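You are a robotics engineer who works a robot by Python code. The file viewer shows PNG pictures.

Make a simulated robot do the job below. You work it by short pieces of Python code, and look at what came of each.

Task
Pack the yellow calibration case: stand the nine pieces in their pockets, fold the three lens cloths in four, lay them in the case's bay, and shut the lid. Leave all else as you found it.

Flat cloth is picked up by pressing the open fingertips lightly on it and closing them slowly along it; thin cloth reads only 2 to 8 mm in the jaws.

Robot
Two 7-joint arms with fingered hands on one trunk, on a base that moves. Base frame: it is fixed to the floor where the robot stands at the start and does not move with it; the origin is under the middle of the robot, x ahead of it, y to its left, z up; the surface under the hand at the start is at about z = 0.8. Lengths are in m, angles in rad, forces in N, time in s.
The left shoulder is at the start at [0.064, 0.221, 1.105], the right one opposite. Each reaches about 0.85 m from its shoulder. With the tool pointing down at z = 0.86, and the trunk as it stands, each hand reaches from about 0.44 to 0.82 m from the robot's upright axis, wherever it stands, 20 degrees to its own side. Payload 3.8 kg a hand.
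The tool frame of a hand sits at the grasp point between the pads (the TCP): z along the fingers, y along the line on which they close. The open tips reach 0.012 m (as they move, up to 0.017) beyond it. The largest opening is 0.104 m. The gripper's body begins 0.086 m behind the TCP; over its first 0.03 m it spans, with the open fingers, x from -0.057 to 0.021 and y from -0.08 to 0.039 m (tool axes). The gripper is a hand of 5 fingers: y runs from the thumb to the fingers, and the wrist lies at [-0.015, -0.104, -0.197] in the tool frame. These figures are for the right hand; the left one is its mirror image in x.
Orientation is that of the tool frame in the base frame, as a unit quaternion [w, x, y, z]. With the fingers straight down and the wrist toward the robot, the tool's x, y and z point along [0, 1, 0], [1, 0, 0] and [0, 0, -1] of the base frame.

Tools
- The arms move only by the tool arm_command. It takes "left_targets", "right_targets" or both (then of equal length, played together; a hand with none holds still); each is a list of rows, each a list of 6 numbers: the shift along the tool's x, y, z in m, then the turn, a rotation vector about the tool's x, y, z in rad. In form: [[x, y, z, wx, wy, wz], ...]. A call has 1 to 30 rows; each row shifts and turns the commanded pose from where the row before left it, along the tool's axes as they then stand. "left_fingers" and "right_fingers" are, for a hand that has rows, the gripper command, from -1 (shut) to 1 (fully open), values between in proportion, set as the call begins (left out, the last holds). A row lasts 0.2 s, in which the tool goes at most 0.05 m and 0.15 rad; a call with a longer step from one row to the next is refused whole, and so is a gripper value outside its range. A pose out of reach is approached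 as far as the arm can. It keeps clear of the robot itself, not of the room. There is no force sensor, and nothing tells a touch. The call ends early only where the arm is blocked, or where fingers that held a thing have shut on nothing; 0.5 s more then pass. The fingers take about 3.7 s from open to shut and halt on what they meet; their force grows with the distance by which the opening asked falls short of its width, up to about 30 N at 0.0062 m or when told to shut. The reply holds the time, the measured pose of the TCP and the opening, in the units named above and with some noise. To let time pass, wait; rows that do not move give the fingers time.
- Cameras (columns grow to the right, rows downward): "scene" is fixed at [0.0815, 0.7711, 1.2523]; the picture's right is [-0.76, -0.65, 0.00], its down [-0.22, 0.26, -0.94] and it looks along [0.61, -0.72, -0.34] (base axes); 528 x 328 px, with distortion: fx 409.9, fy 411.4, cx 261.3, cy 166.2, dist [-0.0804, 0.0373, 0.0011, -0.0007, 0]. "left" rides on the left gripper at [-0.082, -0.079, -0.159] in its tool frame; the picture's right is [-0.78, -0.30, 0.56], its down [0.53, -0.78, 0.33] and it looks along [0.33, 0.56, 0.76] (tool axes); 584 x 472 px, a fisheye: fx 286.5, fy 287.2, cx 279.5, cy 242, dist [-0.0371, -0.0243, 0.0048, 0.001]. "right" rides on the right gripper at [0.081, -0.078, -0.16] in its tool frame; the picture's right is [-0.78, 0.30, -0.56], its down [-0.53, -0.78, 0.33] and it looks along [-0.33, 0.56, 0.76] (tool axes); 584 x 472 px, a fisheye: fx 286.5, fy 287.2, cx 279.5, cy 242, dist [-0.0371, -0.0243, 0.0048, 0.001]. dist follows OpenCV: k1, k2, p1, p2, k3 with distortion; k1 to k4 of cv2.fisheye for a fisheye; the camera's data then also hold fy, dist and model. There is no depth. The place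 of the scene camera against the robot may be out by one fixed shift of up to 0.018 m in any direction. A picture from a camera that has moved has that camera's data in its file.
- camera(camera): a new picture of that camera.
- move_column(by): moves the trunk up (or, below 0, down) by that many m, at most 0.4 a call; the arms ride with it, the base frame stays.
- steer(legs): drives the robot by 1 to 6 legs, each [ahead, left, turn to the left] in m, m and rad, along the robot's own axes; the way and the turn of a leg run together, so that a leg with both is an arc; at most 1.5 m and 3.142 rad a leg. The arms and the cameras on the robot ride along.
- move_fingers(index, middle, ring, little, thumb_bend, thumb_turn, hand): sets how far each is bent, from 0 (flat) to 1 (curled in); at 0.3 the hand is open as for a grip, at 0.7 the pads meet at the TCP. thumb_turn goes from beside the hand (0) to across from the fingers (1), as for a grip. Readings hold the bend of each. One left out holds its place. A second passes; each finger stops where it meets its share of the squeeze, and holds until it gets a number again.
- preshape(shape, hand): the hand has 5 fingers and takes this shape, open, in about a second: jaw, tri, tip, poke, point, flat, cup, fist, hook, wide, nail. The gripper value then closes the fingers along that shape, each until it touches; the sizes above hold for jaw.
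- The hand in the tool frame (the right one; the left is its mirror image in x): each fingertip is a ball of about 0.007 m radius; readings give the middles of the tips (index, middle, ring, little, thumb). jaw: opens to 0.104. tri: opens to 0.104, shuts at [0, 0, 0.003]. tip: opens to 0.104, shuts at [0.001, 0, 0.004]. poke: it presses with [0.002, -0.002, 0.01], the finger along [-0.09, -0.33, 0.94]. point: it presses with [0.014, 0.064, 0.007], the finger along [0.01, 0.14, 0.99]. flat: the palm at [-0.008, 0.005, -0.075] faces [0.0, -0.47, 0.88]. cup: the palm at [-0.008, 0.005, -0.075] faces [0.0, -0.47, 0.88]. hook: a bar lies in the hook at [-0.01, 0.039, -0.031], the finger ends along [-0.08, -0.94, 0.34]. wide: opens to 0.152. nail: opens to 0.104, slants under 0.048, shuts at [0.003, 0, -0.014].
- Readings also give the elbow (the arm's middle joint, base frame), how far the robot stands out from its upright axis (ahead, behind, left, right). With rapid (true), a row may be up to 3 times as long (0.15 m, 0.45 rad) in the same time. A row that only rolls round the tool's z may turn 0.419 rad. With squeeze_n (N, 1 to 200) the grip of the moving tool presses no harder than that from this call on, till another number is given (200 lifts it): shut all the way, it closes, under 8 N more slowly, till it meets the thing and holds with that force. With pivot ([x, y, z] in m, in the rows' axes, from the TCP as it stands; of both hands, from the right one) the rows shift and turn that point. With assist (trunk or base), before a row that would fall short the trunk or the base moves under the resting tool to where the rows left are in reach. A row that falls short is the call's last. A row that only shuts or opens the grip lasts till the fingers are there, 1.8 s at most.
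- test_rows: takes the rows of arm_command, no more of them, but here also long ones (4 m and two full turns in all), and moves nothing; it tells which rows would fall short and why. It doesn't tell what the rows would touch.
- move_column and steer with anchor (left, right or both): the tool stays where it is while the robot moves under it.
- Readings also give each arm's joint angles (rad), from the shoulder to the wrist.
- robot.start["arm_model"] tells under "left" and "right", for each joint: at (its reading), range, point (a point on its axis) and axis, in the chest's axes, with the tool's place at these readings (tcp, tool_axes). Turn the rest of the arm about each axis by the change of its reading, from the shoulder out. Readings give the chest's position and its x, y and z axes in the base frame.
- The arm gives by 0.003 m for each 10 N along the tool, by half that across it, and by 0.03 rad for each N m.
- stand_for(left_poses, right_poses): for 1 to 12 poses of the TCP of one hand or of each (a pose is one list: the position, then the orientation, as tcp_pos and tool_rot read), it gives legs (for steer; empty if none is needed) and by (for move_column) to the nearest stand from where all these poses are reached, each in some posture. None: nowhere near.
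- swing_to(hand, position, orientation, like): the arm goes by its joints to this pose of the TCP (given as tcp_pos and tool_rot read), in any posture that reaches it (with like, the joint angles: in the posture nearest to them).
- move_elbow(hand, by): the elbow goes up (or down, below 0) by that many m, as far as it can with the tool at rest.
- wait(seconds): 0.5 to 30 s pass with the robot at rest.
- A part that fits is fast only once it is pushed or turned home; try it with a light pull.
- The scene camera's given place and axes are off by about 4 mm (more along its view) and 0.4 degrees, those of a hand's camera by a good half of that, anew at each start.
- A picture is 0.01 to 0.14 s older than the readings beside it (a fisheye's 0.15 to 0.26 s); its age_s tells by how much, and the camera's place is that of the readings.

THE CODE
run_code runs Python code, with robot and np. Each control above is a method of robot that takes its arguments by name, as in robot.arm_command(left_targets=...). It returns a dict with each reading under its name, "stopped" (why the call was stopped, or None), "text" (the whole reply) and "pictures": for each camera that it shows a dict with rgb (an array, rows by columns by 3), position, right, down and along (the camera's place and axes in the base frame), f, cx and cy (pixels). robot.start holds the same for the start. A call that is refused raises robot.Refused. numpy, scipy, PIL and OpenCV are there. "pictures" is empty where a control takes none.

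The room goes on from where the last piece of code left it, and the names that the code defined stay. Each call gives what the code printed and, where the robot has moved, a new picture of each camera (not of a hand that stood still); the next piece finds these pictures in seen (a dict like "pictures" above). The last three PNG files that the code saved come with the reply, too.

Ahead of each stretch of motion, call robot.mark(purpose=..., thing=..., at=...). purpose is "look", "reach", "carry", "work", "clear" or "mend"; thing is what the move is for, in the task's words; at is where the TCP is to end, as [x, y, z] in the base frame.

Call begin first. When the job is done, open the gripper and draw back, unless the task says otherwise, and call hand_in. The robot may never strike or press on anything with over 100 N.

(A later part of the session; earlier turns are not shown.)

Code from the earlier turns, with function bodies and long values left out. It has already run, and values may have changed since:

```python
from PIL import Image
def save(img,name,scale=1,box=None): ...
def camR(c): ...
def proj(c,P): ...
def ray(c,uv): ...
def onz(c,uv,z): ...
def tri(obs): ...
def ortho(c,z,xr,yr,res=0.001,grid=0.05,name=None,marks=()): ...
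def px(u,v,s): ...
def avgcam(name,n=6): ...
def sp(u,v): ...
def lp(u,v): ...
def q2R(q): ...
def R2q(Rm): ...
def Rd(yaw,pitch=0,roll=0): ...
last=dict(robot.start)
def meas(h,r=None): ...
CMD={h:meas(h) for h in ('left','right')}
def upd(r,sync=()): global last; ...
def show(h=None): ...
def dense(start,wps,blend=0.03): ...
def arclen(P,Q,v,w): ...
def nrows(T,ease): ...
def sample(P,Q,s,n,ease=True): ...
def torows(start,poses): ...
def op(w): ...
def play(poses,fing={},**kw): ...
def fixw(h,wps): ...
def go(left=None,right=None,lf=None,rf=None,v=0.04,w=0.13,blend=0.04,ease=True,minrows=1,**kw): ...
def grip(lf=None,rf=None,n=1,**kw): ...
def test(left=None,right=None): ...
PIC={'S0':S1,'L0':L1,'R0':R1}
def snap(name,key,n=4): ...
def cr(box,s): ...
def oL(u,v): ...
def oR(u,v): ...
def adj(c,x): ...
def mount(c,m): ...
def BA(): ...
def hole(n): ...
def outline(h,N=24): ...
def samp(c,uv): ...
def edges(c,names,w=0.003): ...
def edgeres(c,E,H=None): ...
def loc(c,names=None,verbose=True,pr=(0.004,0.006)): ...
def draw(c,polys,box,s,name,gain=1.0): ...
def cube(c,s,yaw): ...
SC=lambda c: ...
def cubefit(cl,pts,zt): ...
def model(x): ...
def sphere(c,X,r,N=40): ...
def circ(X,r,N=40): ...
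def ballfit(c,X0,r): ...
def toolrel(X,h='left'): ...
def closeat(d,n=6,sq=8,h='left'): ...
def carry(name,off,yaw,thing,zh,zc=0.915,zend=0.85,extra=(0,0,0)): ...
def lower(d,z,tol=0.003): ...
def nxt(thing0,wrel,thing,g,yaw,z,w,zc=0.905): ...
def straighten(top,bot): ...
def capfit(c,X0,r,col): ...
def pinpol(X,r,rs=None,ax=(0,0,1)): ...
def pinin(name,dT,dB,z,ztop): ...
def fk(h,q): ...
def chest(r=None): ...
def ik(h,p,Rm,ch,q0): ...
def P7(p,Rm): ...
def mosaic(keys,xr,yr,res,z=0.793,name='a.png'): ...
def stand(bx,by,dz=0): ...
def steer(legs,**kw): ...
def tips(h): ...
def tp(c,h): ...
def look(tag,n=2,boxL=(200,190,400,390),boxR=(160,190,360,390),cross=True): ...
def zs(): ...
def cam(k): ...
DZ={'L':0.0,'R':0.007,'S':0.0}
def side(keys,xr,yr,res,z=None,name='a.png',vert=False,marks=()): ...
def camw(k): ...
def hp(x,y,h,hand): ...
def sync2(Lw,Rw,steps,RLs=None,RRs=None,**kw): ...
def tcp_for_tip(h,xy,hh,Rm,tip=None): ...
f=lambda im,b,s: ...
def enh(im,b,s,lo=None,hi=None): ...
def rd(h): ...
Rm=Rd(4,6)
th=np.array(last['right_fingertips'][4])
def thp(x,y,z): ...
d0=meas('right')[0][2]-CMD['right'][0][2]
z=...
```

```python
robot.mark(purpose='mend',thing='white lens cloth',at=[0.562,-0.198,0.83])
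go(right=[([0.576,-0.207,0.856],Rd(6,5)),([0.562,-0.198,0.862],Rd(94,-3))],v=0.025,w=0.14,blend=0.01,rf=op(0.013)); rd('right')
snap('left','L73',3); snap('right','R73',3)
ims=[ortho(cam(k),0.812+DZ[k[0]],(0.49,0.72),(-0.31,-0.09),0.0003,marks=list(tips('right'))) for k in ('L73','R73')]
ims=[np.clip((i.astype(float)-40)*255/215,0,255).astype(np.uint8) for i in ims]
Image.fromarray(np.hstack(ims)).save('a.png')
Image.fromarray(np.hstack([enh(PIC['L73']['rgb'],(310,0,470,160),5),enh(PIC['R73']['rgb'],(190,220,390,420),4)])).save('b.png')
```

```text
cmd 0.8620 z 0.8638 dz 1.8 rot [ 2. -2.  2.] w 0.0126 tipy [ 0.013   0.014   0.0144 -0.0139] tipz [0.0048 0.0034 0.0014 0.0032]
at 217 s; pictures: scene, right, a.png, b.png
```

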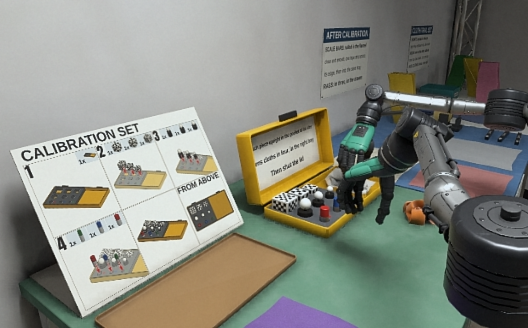

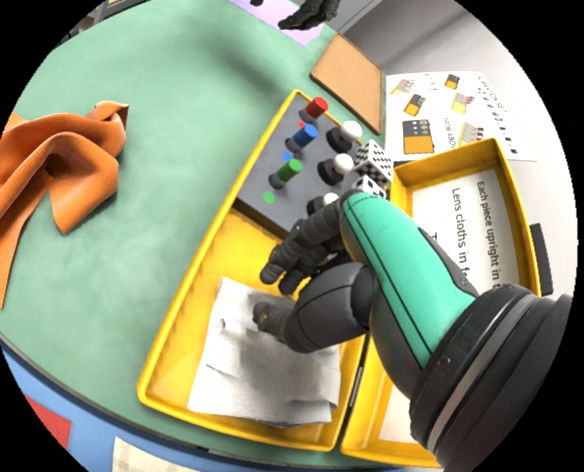

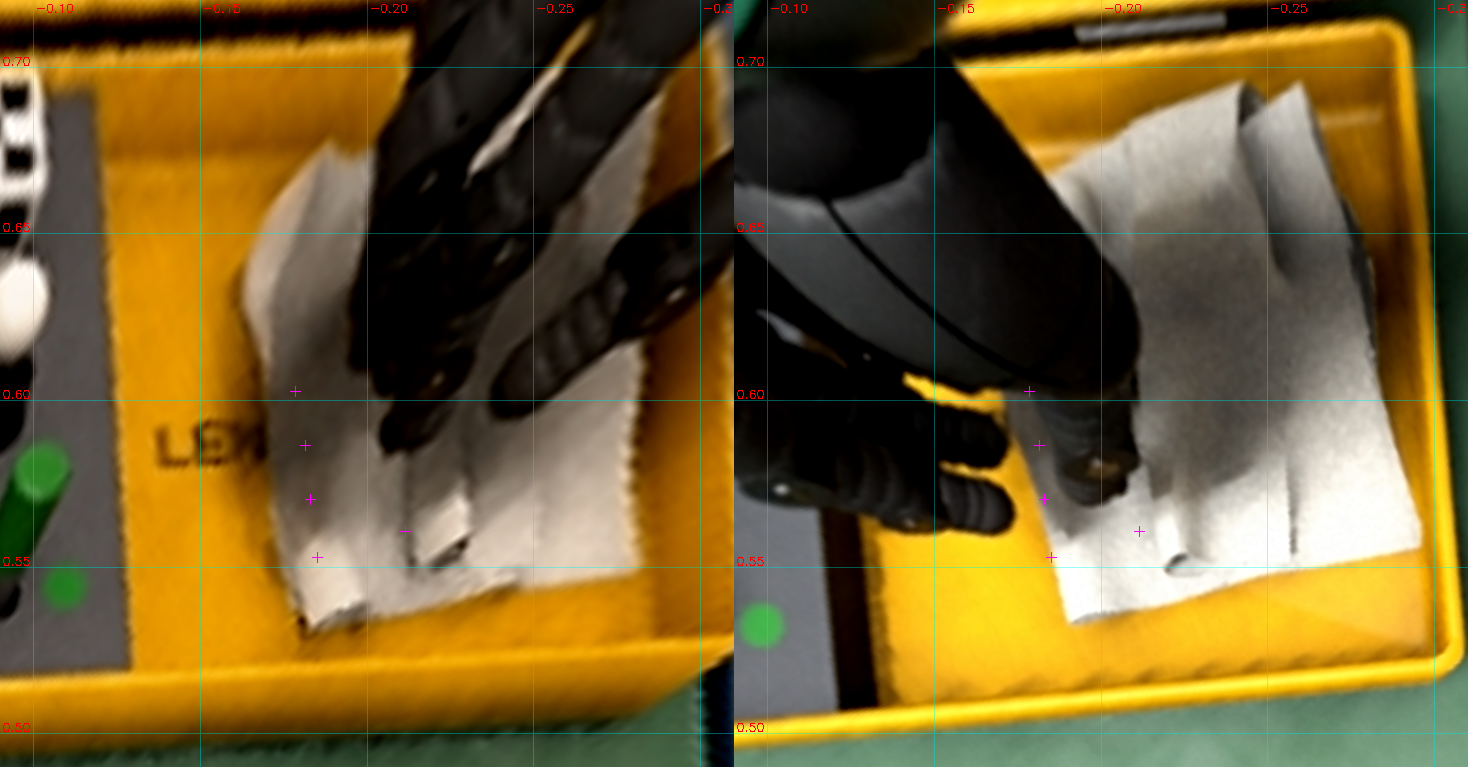

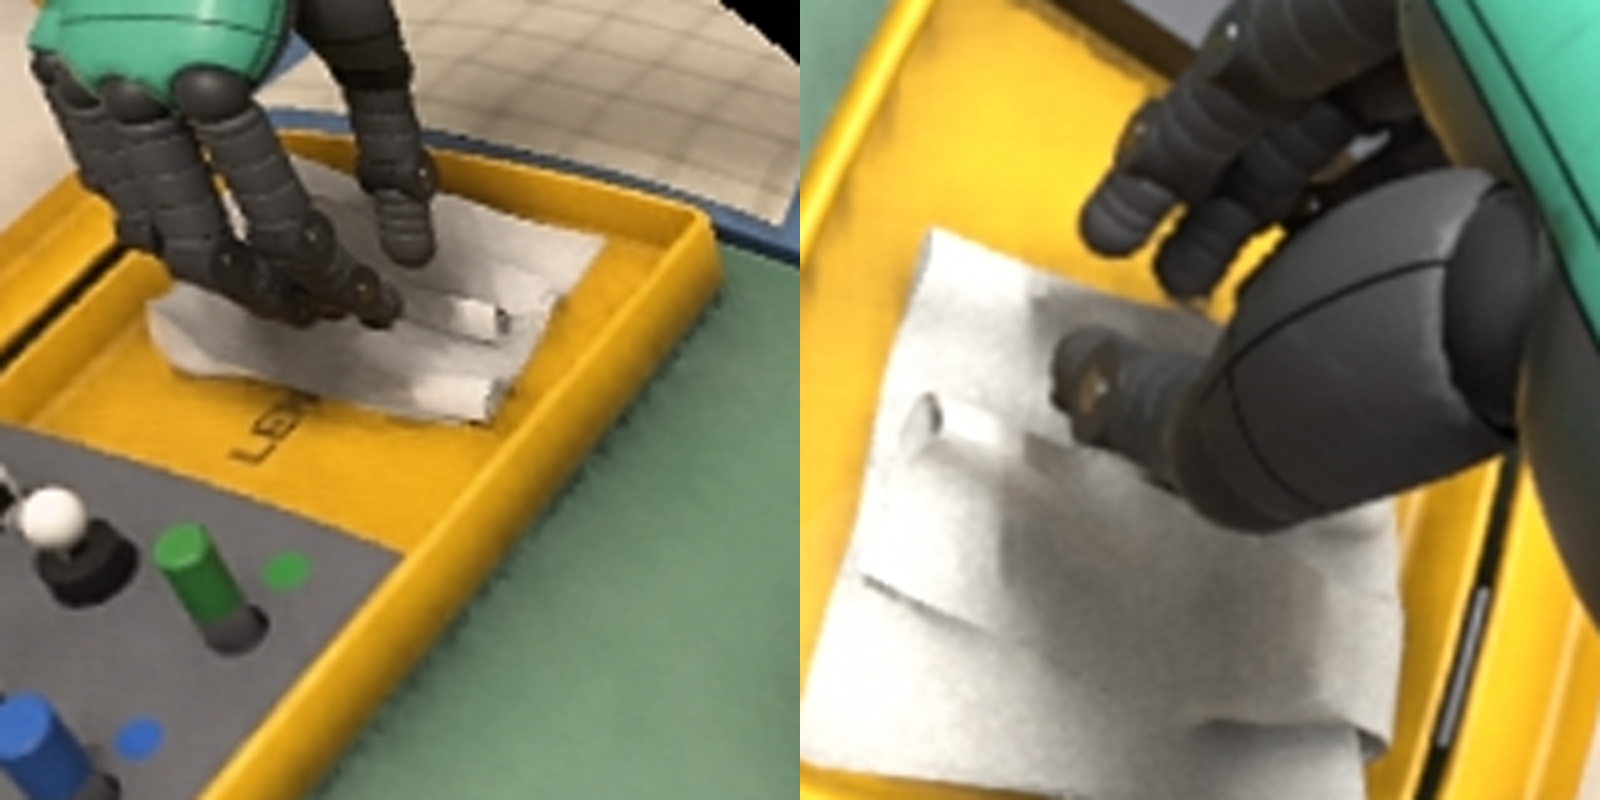

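```python
Rm=Rd(100,0.0)
go(right=[([0.562,-0.216,0.846],Rm),([0.562,-0.217,0.833],Rm)],v=0.012,rf=op(0.027),minrows=4); rd('right')
d0=meas('right')[0][2]-CMD['right'][0][2]
for z in (0.8295,0.828,0.8265,0.825,0.8235):
    play({'right':[(np.array([0.562,-0.217,z]),Rm)]}); rd('right')
    if meas('right')[0][2]-CMD['right'][0][2]-d0>0.0011: break
print(last['right_bend'])
snap('left','L74',3); snap('right','R74',3)
Image.fromarray(np.hstack([enh(PIC['L74']['rgb'],(310,0,470,160),5),enh(PIC['R74']['rgb'],(190,220,390,420),4)])).save('b.png')
```

```text
cmd 0.8330 z 0.8342 dz 1.2 rot [-2. -4.  0.] w 0.0263 tipy [ 0.0201  0.0207  0.0217 -0.0208] tipz [0.0039 0.0036 0.0013 0.0033]
cmd 0.8295 z 0.8313 dz 1.8 rot [ 0. -4.  0.] w 0.0263 tipy [ 0.0201  0.0207  0.0217 -0.0208] tipz [0.0039 0.0036 0.0013 0.0033]
cmd 0.8280 z 0.8297 dz 1.7 rot [ 0. -4.  0.] w 0.0264 tipy [ 0.0201  0.0207  0.0217 -0.0208] tipz [0.0039 0.0036 0.0013 0.0033]
cmd 0.8265 z 0.8289 dz 2.4 rot [ 0. -4.  0.] w 0.0275 tipy [ 0.0201  0.0207  0.0217 -0.0208] tipz [0.0039 0.0036 0.0013 0.0033]
[0.6, 0.6, 0.59, 0.6, 0.59, 1.0]
at 220 s; pictures: scene, right, b.png
```

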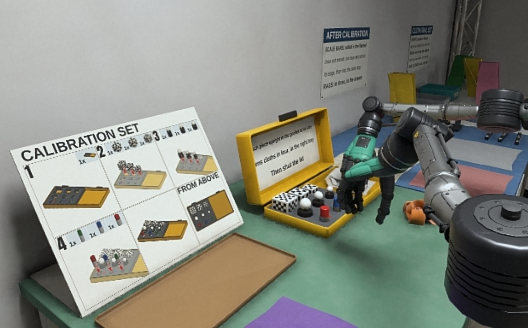

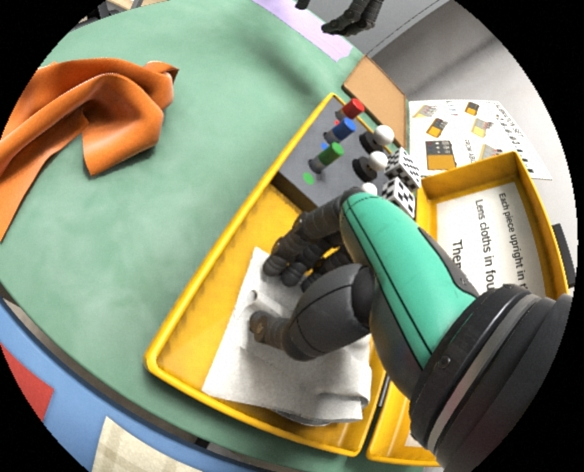

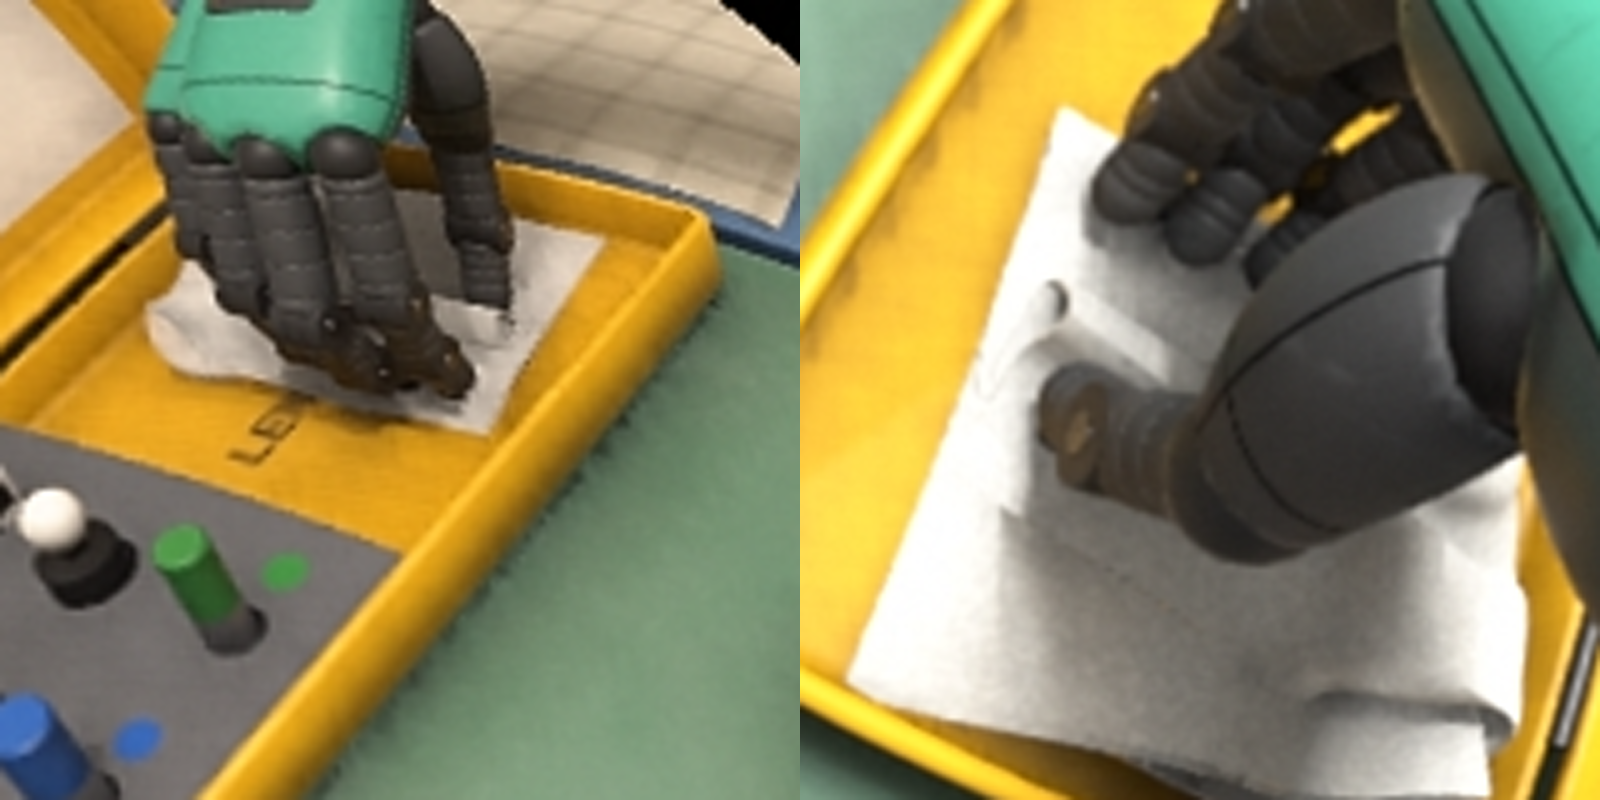

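```python
r=upd(robot.move_fingers(index=0.52,middle=0.52,ring=0.52,little=0.52,thumb_bend=0.52,hand='right')); rd('right'); print(last['right_bend'])
snap('left','L75',3); snap('right','R75',3)
Image.fromarray(np.hstack([enh(PIC['L75']['rgb'],(310,0,470,160),5),enh(PIC['R75']['rgb'],(190,220,390,420),4)])).save('b.png')
```

```text
cmd 0.8265 z 0.8286 dz 2.1 rot [-2. -4.  0.] w 0.0462 tipy [ 0.0301  0.0294  0.0307 -0.0311] tipz [0.004  0.0049 0.0013 0.0032]
[0.53, 0.52, 0.52, 0.52, 0.54, 1.0]
at 221 s; pictures: scene, right, b.png
```

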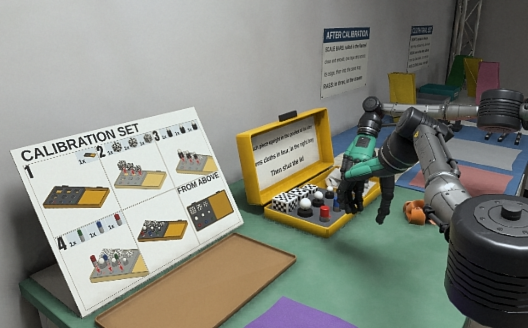

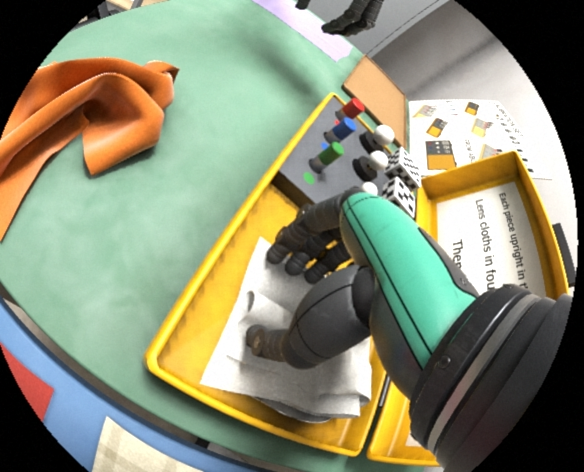

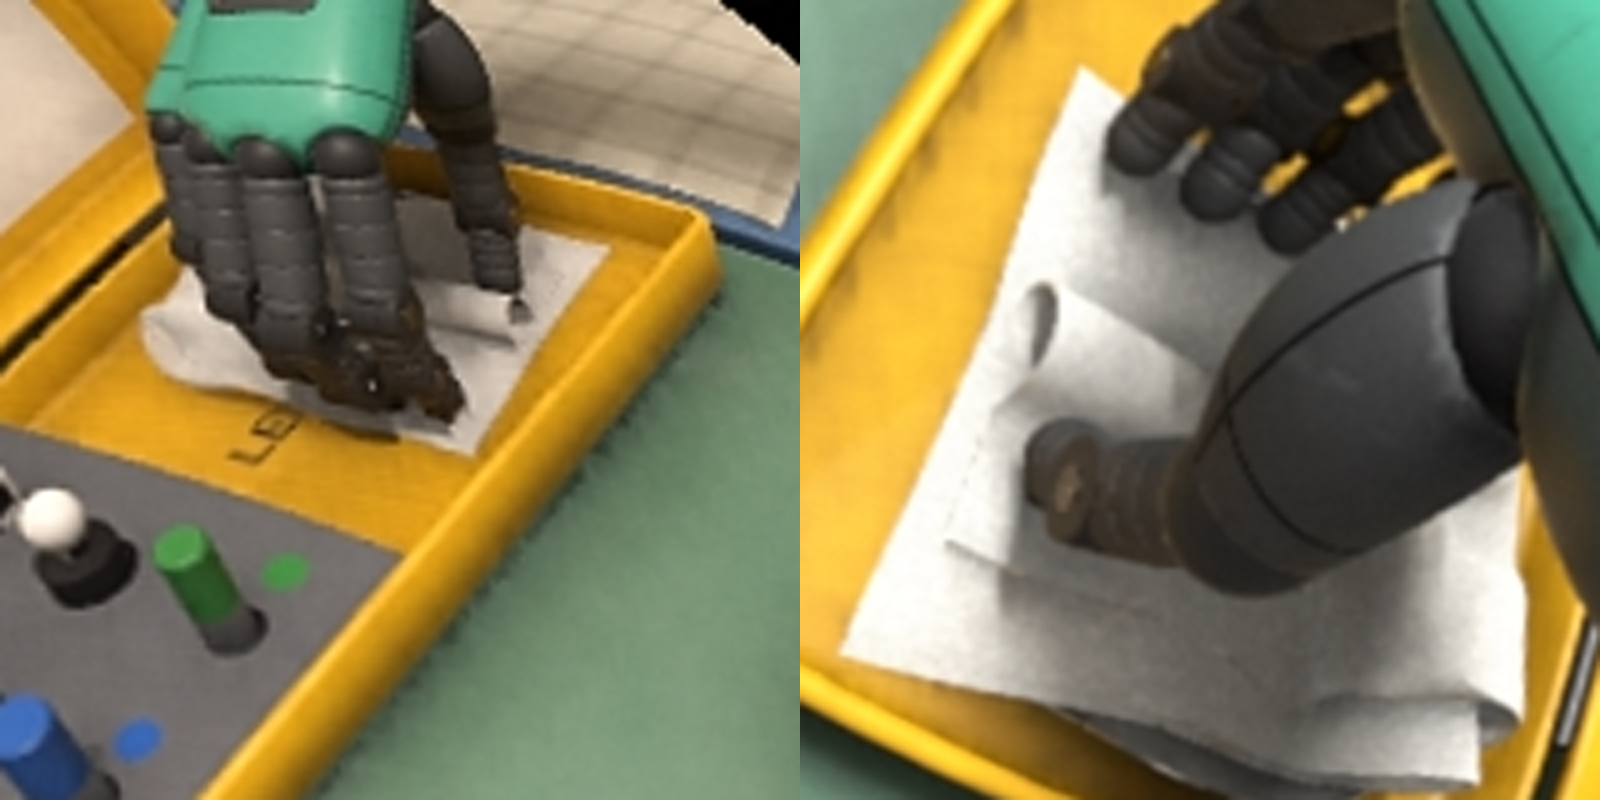

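```python
r=upd(robot.move_fingers(index=0.42,middle=0.42,ring=0.42,little=0.42,thumb_bend=0.42,hand='right')); rd('right'); print(last['right_bend'])
snap('left','L76',3); snap('right','R76',3)
Image.fromarray(np.hstack([enh(PIC['L76']['rgb'],(310,0,470,160),5),enh(PIC['R76']['rgb'],(190,220,390,420),4)])).save('b.png')
```

```text
cmd 0.8265 z 0.8284 dz 1.9 rot [-2. -4.  0.] w 0.0728 tipy [ 0.0429  0.0424  0.0438 -0.0439] tipz [ 0.0038  0.0042 -0.001   0.0026]
[0.42, 0.43, 0.42, 0.43, 0.42, 1.0]
at 222 s; pictures: scene, right, b.png
```

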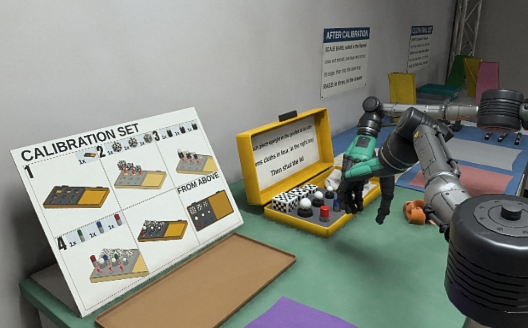

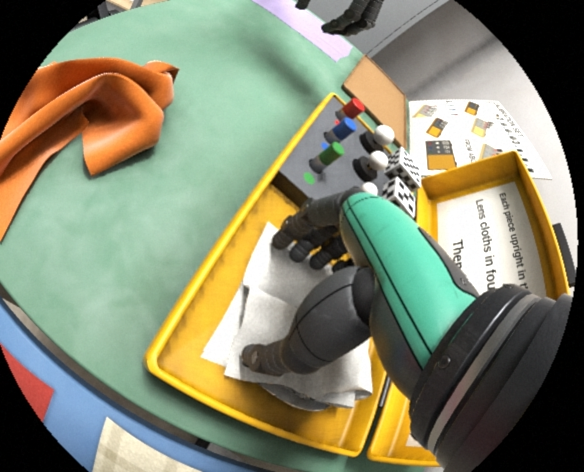

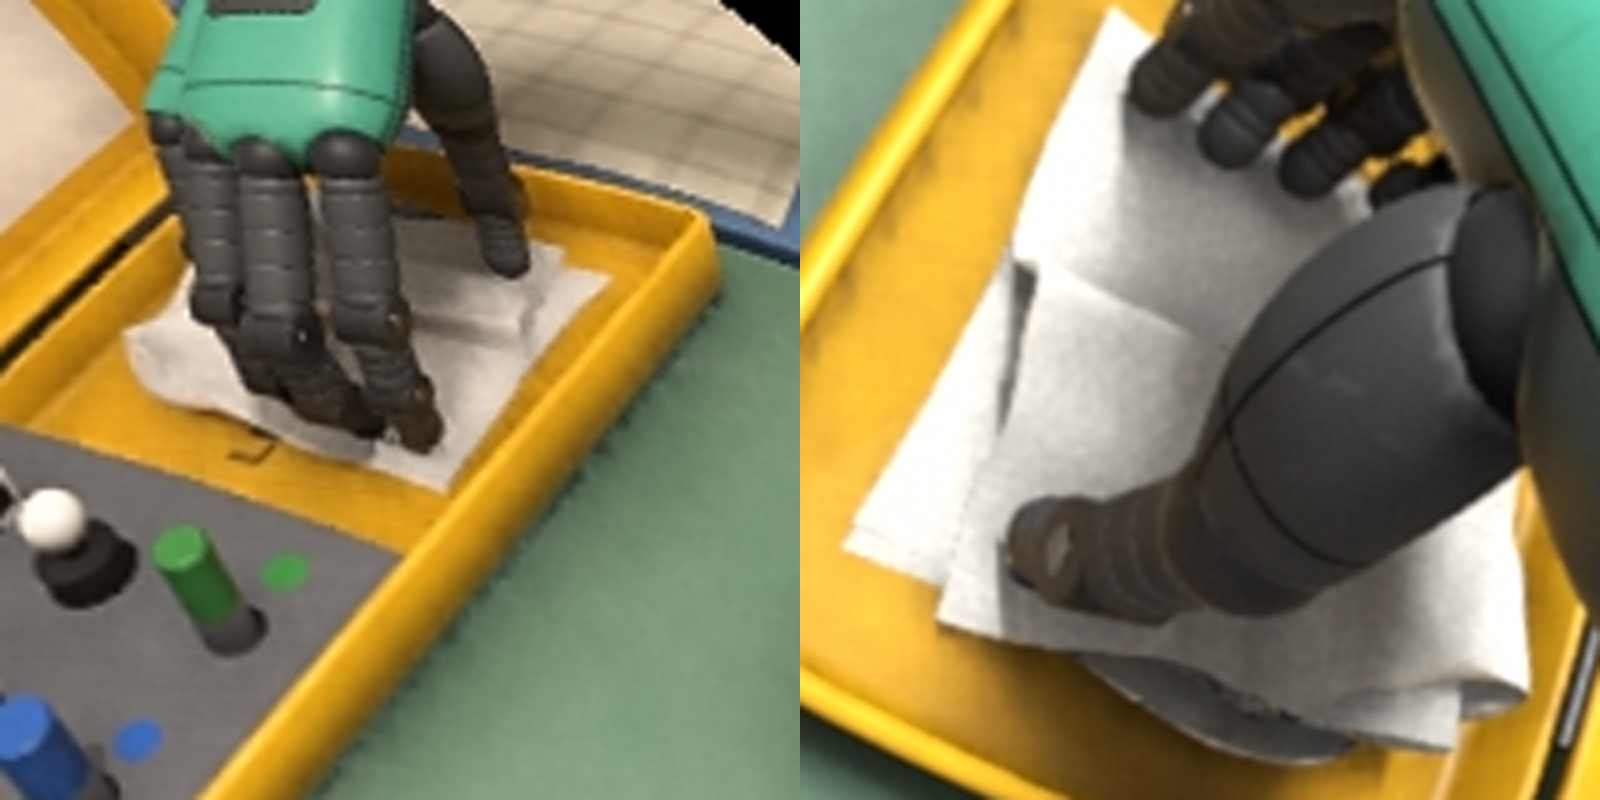

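```python
robot.mark(purpose='clear',thing='white lens cloth',at=[0.50,-0.23,0.92])
go(right=[([0.562,-0.217,0.865],Rd(100)),([0.54,-0.222,0.90],Rd(85)),([0.47,-0.25,0.93],Rd(50))],v=0.03,blend=0.02); rd('right')
snap('left','L77',3); snap('right','R77',3); snap('scene','S77',3)
ims=[ortho(cam(k),0.810+DZ[k[0]],(0.49,0.72),(-0.31,-0.09),0.0003) for k in ('L77','R77')]
Image.fromarray(np.hstack(ims)).save('a.png')
side(['R73','R77','R68'],(0.21,0.46),(-0.35,-0.08),0.0005,name='b.png')
```

```text
cmd 0.9300 z 0.9316 dz 1.6 rot [-8. -4. -0.] w 0.0732 tipy [ 0.0441  0.0424  0.0438 -0.0439] tipz [ 0.0045  0.0042 -0.001   0.0026]
at 225 s; pictures: scene, right, a.png, b.png
```

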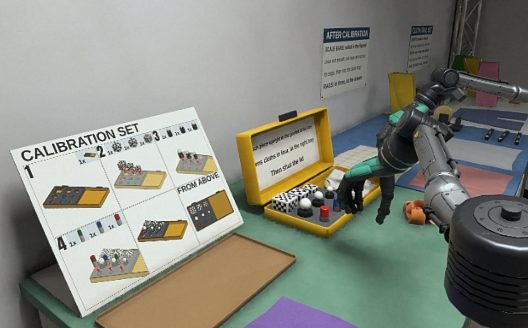

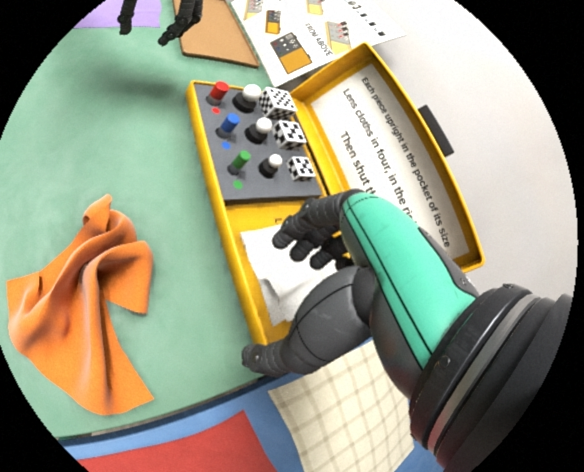

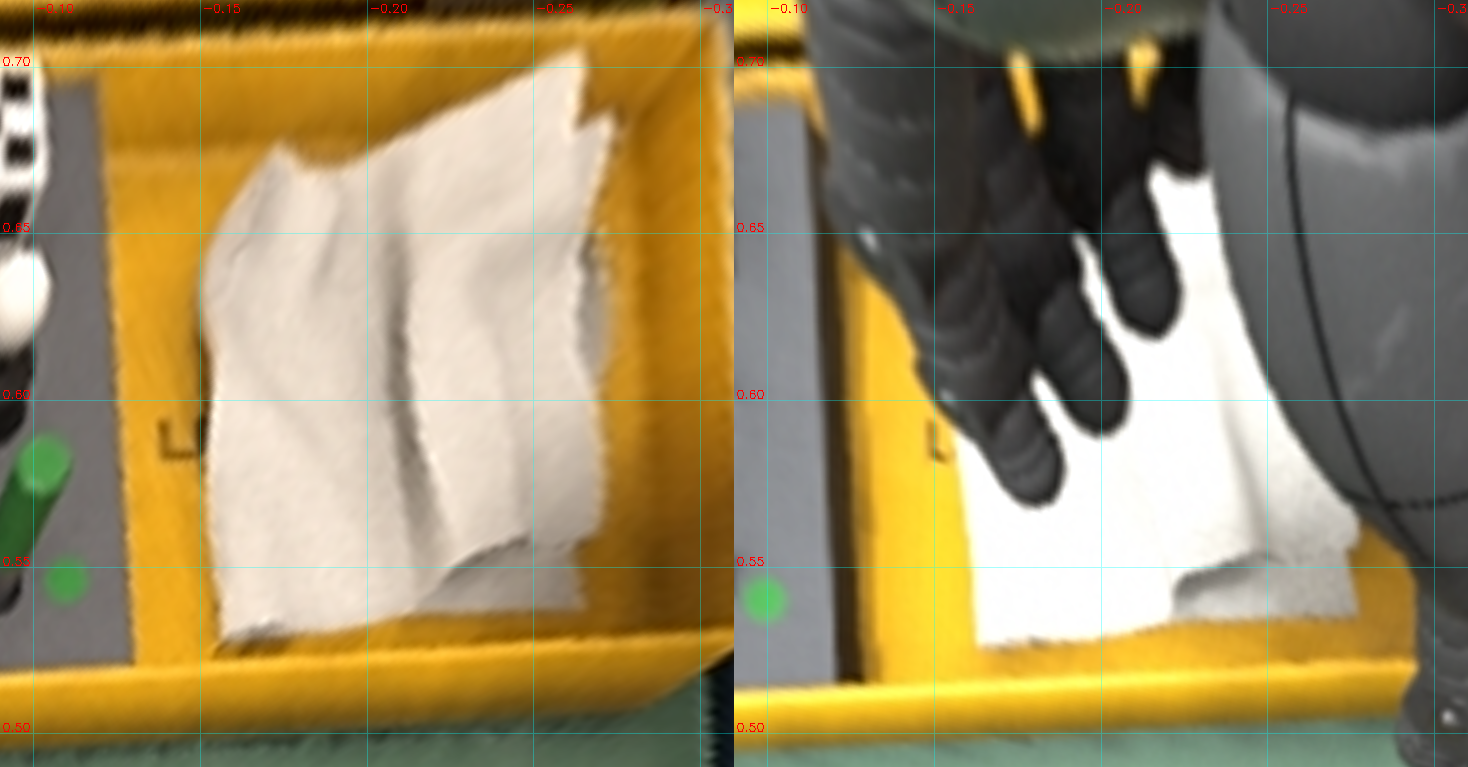

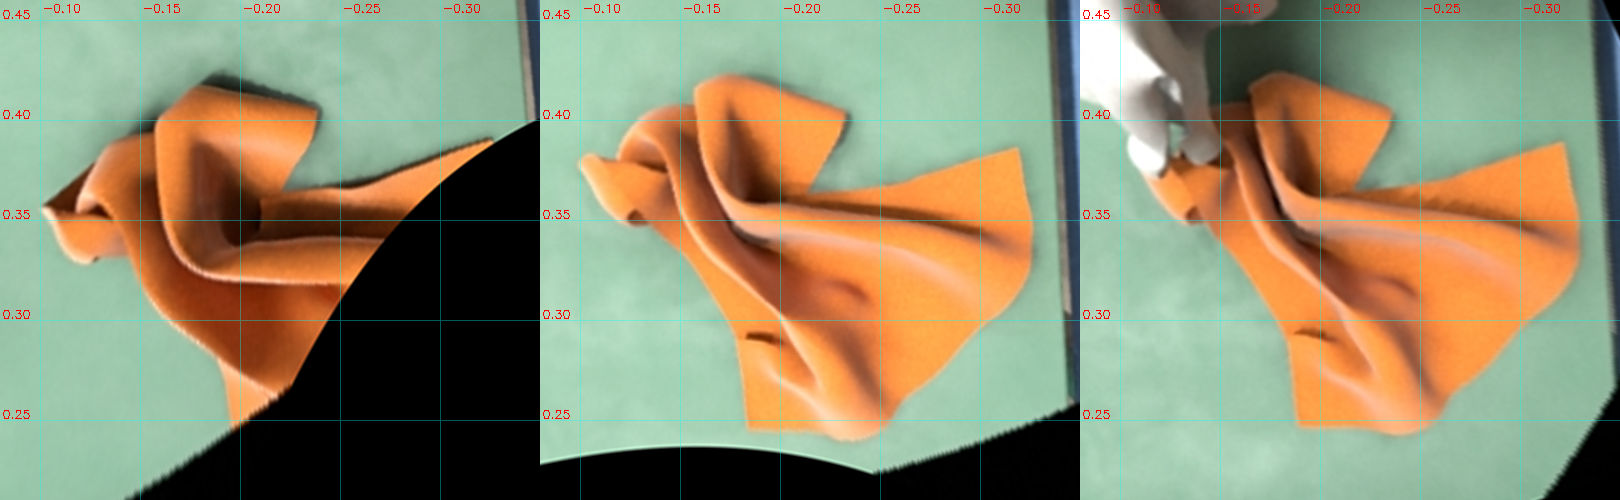

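```python
qs=[1.3,0.8,-1.2,1.8,1.0,-1.1,0.6]
for bx,by in [(-0.18,-0.22),(-0.18,-0.26),(-0.18,-0.18)]:
    print(bx,by)
    for h,p,y in [('left',[0.28,-0.20,0.81],5),('left',[0.27,-0.07,0.83],-15),('left',[0.27,-0.07,1.07],-15),('right',[0.364,-0.282,0.818],100),('right',[0.27,-0.27,0.83],15)]:
        q,e,el=ik(h,p,Rd(y),stand(bx,by),qs); print('  ',h,p,y,round(e,1),np.round(q,2),np.round(el,2))
```

```text
-0.18 -0.22
   left [0.28, -0.2, 0.81] 5 0.0 [ 1.18  0.54 -1.33  2.09  0.45 -1.69  1.44] [0.11 0.13 0.97]
   left [0.27, -0.07, 0.83] -15 0.0 [ 1.16  1.15 -1.22  2.33  0.74 -1.18  0.97] [0.01 0.26 1.03]
   left [0.27, -0.07, 1.07] -15 0.0 [ 1.61  0.99 -0.86  2.21  1.34 -1.69  0.84] [0.06 0.23 1.1 ]
   right [0.364, -0.282, 0.818] 100 0.0 [ 1.34  0.55 -1.19  1.33  1.76 -1.31 -1.11] [ 0.13 -0.57  1.01]
   right [0.27, -0.27, 0.83] 15 0.0 [ 1.2   0.78 -1.28  2.23  0.61 -1.42  1.11] [ 0.08 -0.63  0.99]
-0.18 -0.26
   left [0.28, -0.2, 0.81] 5 0.0 [ 1.16  0.68 -1.31  2.17  0.47 -1.63  1.41] [0.09 0.12 0.97]
   left [0.27, -0.07, 0.83] -15 0.0 [ 1.16  1.3  -1.22  2.33  0.81 -1.07  0.9 ] [-0.02  0.23  1.05]
   left [0.27, -0.07, 1.07] -15 0.0 [ 1.63  1.15 -0.88  2.22  1.42 -1.6   0.74] [0.03 0.22 1.11]
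   right [0.364, -0.282, 0.818] 100 0.0 [ 1.38  0.47 -1.25  1.3   1.76 -1.26 -1.06] [ 0.14 -0.59  1.01]
   right [0.27, -0.27, 0.83] 15 0.0 [ 1.22  0.63 -1.31  2.17  0.58 -1.48  1.15] [ 0.1  -0.63  0.98]
-0.18 -0.18
   left [0.28, -0.2, 0.81] 5 0.0 [ 1.2   0.4  -1.36  2.    0.44 -1.72  1.47] [0.12 0.13 0.96]
   left [0.27, -0.07, 0.83] -15 0.0 [ 1.17  1.   -1.23  2.31  0.68 -1.29  1.03] [0.04 0.27 1.01]
   left [0.27, -0.07, 1.07] -15 0.0 [ 1.63  0.84 -0.89  2.19  1.27 -1.75  0.93] [0.1  0.24 1.1 ]
   right [0.364, -0.282, 0.818] 100 0.0 [ 1.38  0.65 -1.25  1.35  1.85 -1.3  -1.18] [ 0.12 -0.56  1.02]
   right [0.27, -0.27, 0.83] 15 0.0 [ 1.17  0.93 -1.25  2.29  0.65 -1.34  1.06] [ 0.05 -0.62  1.  ]
at 225 s; pictures: none, as the robot has not moved
```

```python
robot.mark(purpose='reach',thing='orange lens cloth',at=[0.364,-0.282,0.818])
steer([[-0.088,-0.14,-0.004]])
show()
go(right=[([0.37,-0.32,0.89],Rd(85,0.4)),([0.365,-0.284,0.85],Rd(100,0.4))],left=[([0.29,-0.085,0.88],Rd(-5,0.4))],rf=op(0.04),v=0.03,blend=0.03)
show()
snap('left','L78',3); snap('right','R78',3); snap('scene','S78',2)
side(['L78','R78'],(0.21,0.46),(-0.37,-0.08),0.0004,name='a.png',marks=list(tips('right')))
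```

```text
None [-0.176, -0.2223, 0.001]
left p [ 0.3137 -0.0626  0.8991] yaw -15.1 z [-0.0007 -0.0056 -1.    ] w 0.0401 err mm [0. 0. 0.] rot [0. 0. 0.] q [1.421, 1.126, -1.234, 2.227, 0.997, -1.237, 0.866] elb [0.033, 0.2511, 1.0639]
right p [ 0.3817 -0.3895  0.9306] yaw 50.0 z [ 0.0026  0.0012 -1.    ] w 0.0732 err mm [0. 0. 0.] rot [0. 0. 0.] q [1.487, 1.002, -1.168, 1.775, 1.552, -1.121, -0.154] elb [0.0641, -0.6751, 1.068]
t 226.2 stopped None chest [-0.1502, -0.2204, 1.1125] base [-0.176, -0.2223, 0.001]
left p [ 0.289  -0.0866  0.8803] yaw -4.9 z [ 0.0085 -0.0004 -1.    ] w 0.0401 err mm [-1.  -1.6  0.3] rot [ 0.    -0.002  0.001] q [1.379, 1.044, -1.276, 2.32, 0.805, -1.403, 1.175] elb [0.0502, 0.2371, 1.049]
right p [ 0.3635 -0.2847  0.85  ] yaw 99.9 z [-0.0005  0.006  -1.    ] w 0.0405 err mm [-1.5 -0.7  0. ] rot [-0.001 -0.001 -0.002] q [1.407, 0.59, -1.211, 1.386, 1.815, -1.325, -1.061] elb [0.1329, -0.5831, 1.026]
t 228.2 stopped None chest [-0.1513, -0.2221, 1.1125] base [-0.1761, -0.2223, -0.001]
at 228 s; pictures: scene, right, left, a.png
```

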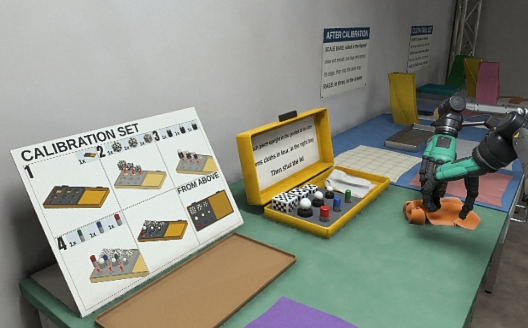

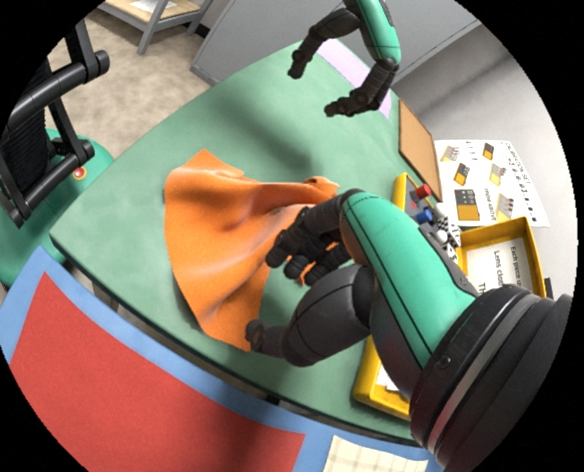

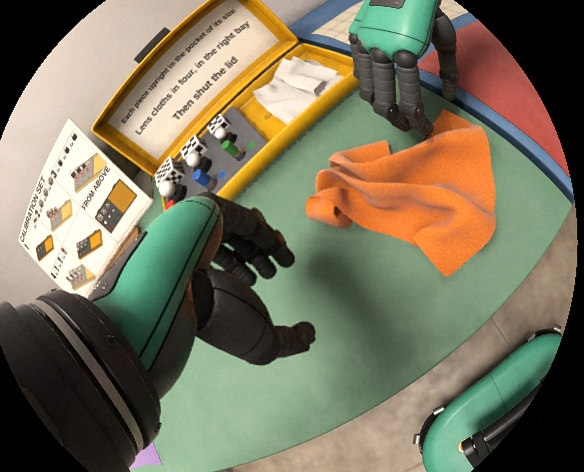

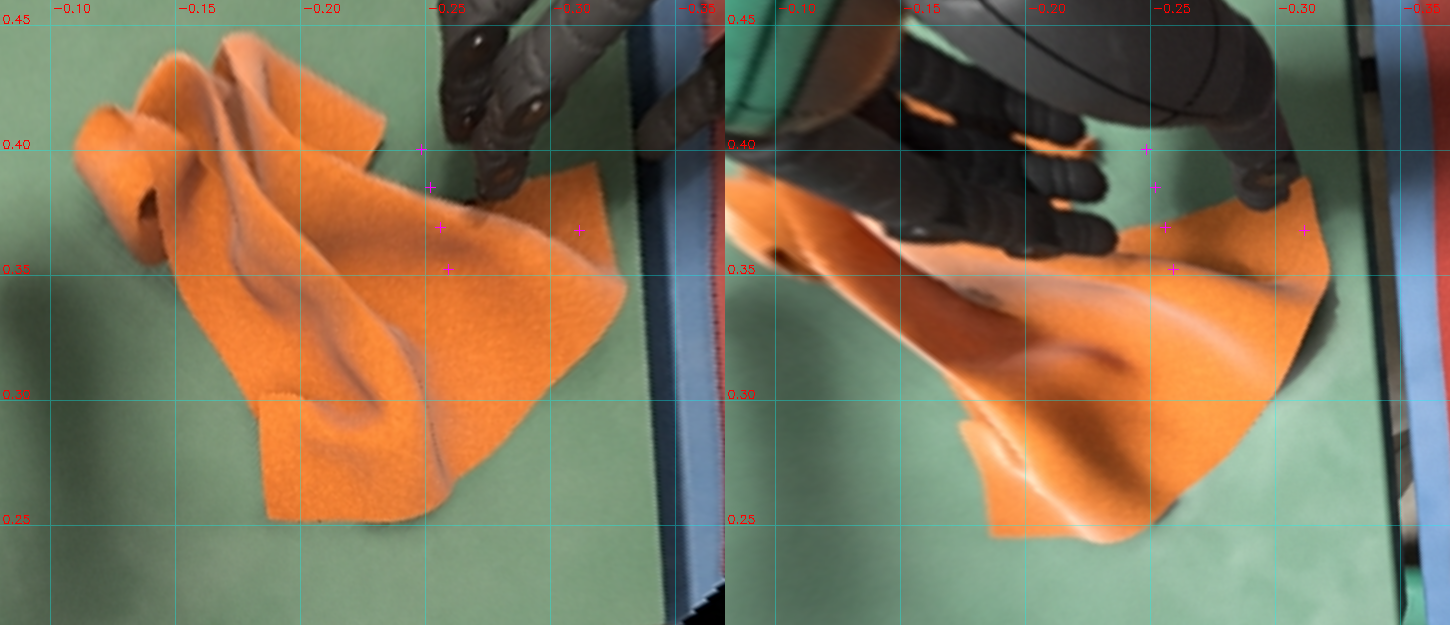

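```python
def touch(h,xy,Rm,z0,zs,thr=0.0011,first=None,**kw):
    """approach to z0, then step down till the tool stays above its aim"""
    w=(first or [])+[([xy[0],xy[1],z0],Rm)]
    go(**{h:w},v=0.016,blend=0.015,**kw); rd(h)
    d0=meas(h)[0][2]-CMD[h][0][2]
    for z in zs:
        play({h:[(np.array([xy[0],xy[1],z]),Rm)]}); rd(h)
        if meas(h)[0][2]-z-d0>thr: return True
    return False
print(touch('right',(0.365,-0.284),Rd(96,0.4),0.822,(0.8175,0.816,0.8145,0.813),rf=op(0.036)))
snap('left','L79',2); snap('right','R79',2)
Image.fromarray(np.hstack([enh(PIC['L79']['rgb'],(380,70,520,210),5),enh(PIC['R79']['rgb'],(180,220,355,395),4)])).save('b.png')
```

```text
cmd 0.8220 z 0.8230 dz 1.0 rot [1. 2. 3.] w 0.0347 tipy [ 0.0247  0.0255  0.0248 -0.0262] tipz [ 0.0034  0.0032 -0.0001  0.0024]
cmd 0.8175 z 0.8184 dz 0.9 rot [-1. -0.  1.] w 0.0349 tipy [ 0.0247  0.0255  0.0256 -0.0262] tipz [0.0034 0.0032 0.0001 0.0024]
cmd 0.8160 z 0.8177 dz 1.7 rot [-1. -0.  1.] w 0.035 tipy [ 0.0247  0.0255  0.0256 -0.0262] tipz [0.0034 0.0032 0.0001 0.0024]
cmd 0.8145 z 0.8173 dz 2.8 rot [-1. -0.  3.] w 0.037 tipy [ 0.0252  0.0255  0.0256 -0.0262] tipz [0.0031 0.0032 0.0001 0.0024]
True
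at 231 s; pictures: scene, right, b.png
```

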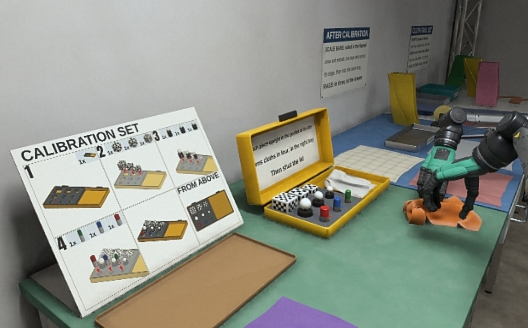

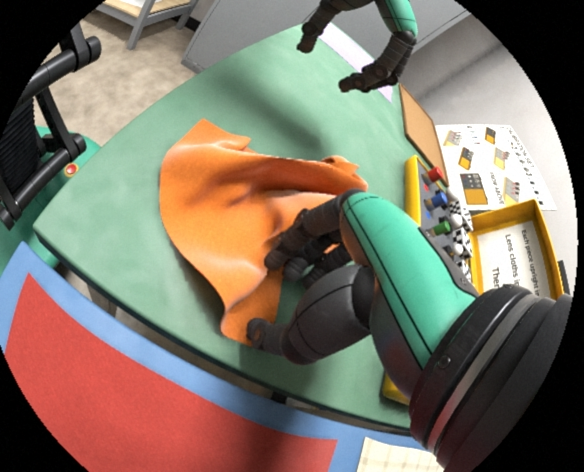

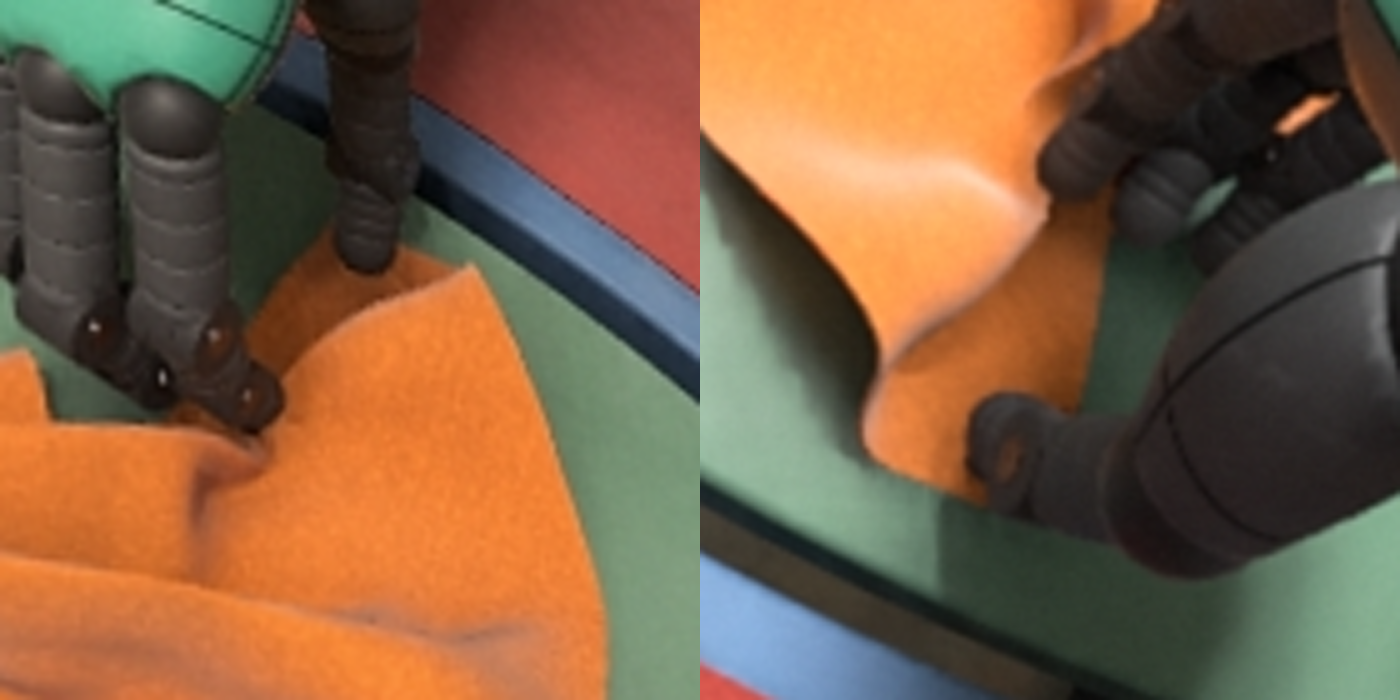

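```python
robot.mark(purpose='work',thing='orange lens cloth',at=[0.39,-0.31,0.85])
grip(rf=-1,n=2); rd('right')
snap('left','L80',2); snap('right','R80',2)
Image.fromarray(np.hstack([enh(PIC['L80']['rgb'],(380,70,520,210),5),enh(PIC['R80']['rgb'],(180,220,355,395),4)])).save('b.png')
go(right=[([0.368,-0.288,0.835],Rd(92,0.4)),([0.385,-0.308,0.85],Rd(70,0.4))],v=0.015,blend=0.01); rd('right')
snap('left','L81',2); snap('right','R81',2)
Image.fromarray(np.hstack([enh(PIC['L81']['rgb'],(290,60,530,300),3),enh(PIC['R81']['rgb'],(130,130,370,370),3)])).save('a.png')
```

```text
cmd 0.8145 z 0.8175 dz 3.0 rot [-1. -2.  1.] w 0.0 tipy [ 0.0034 -0.0031 -0.0004 -0.0016] tipz [0.0056 0.0021 0.0012 0.0024]
cmd 0.8500 z 0.8505 dz 0.5 rot [-5.  0. -3.] w 0.0 tipy [ 0.0057 -0.0029 -0.0004  0.0005] tipz [0.0051 0.0025 0.0012 0.001 ]
at 236 s; pictures: scene, right, b.png, a.png
```

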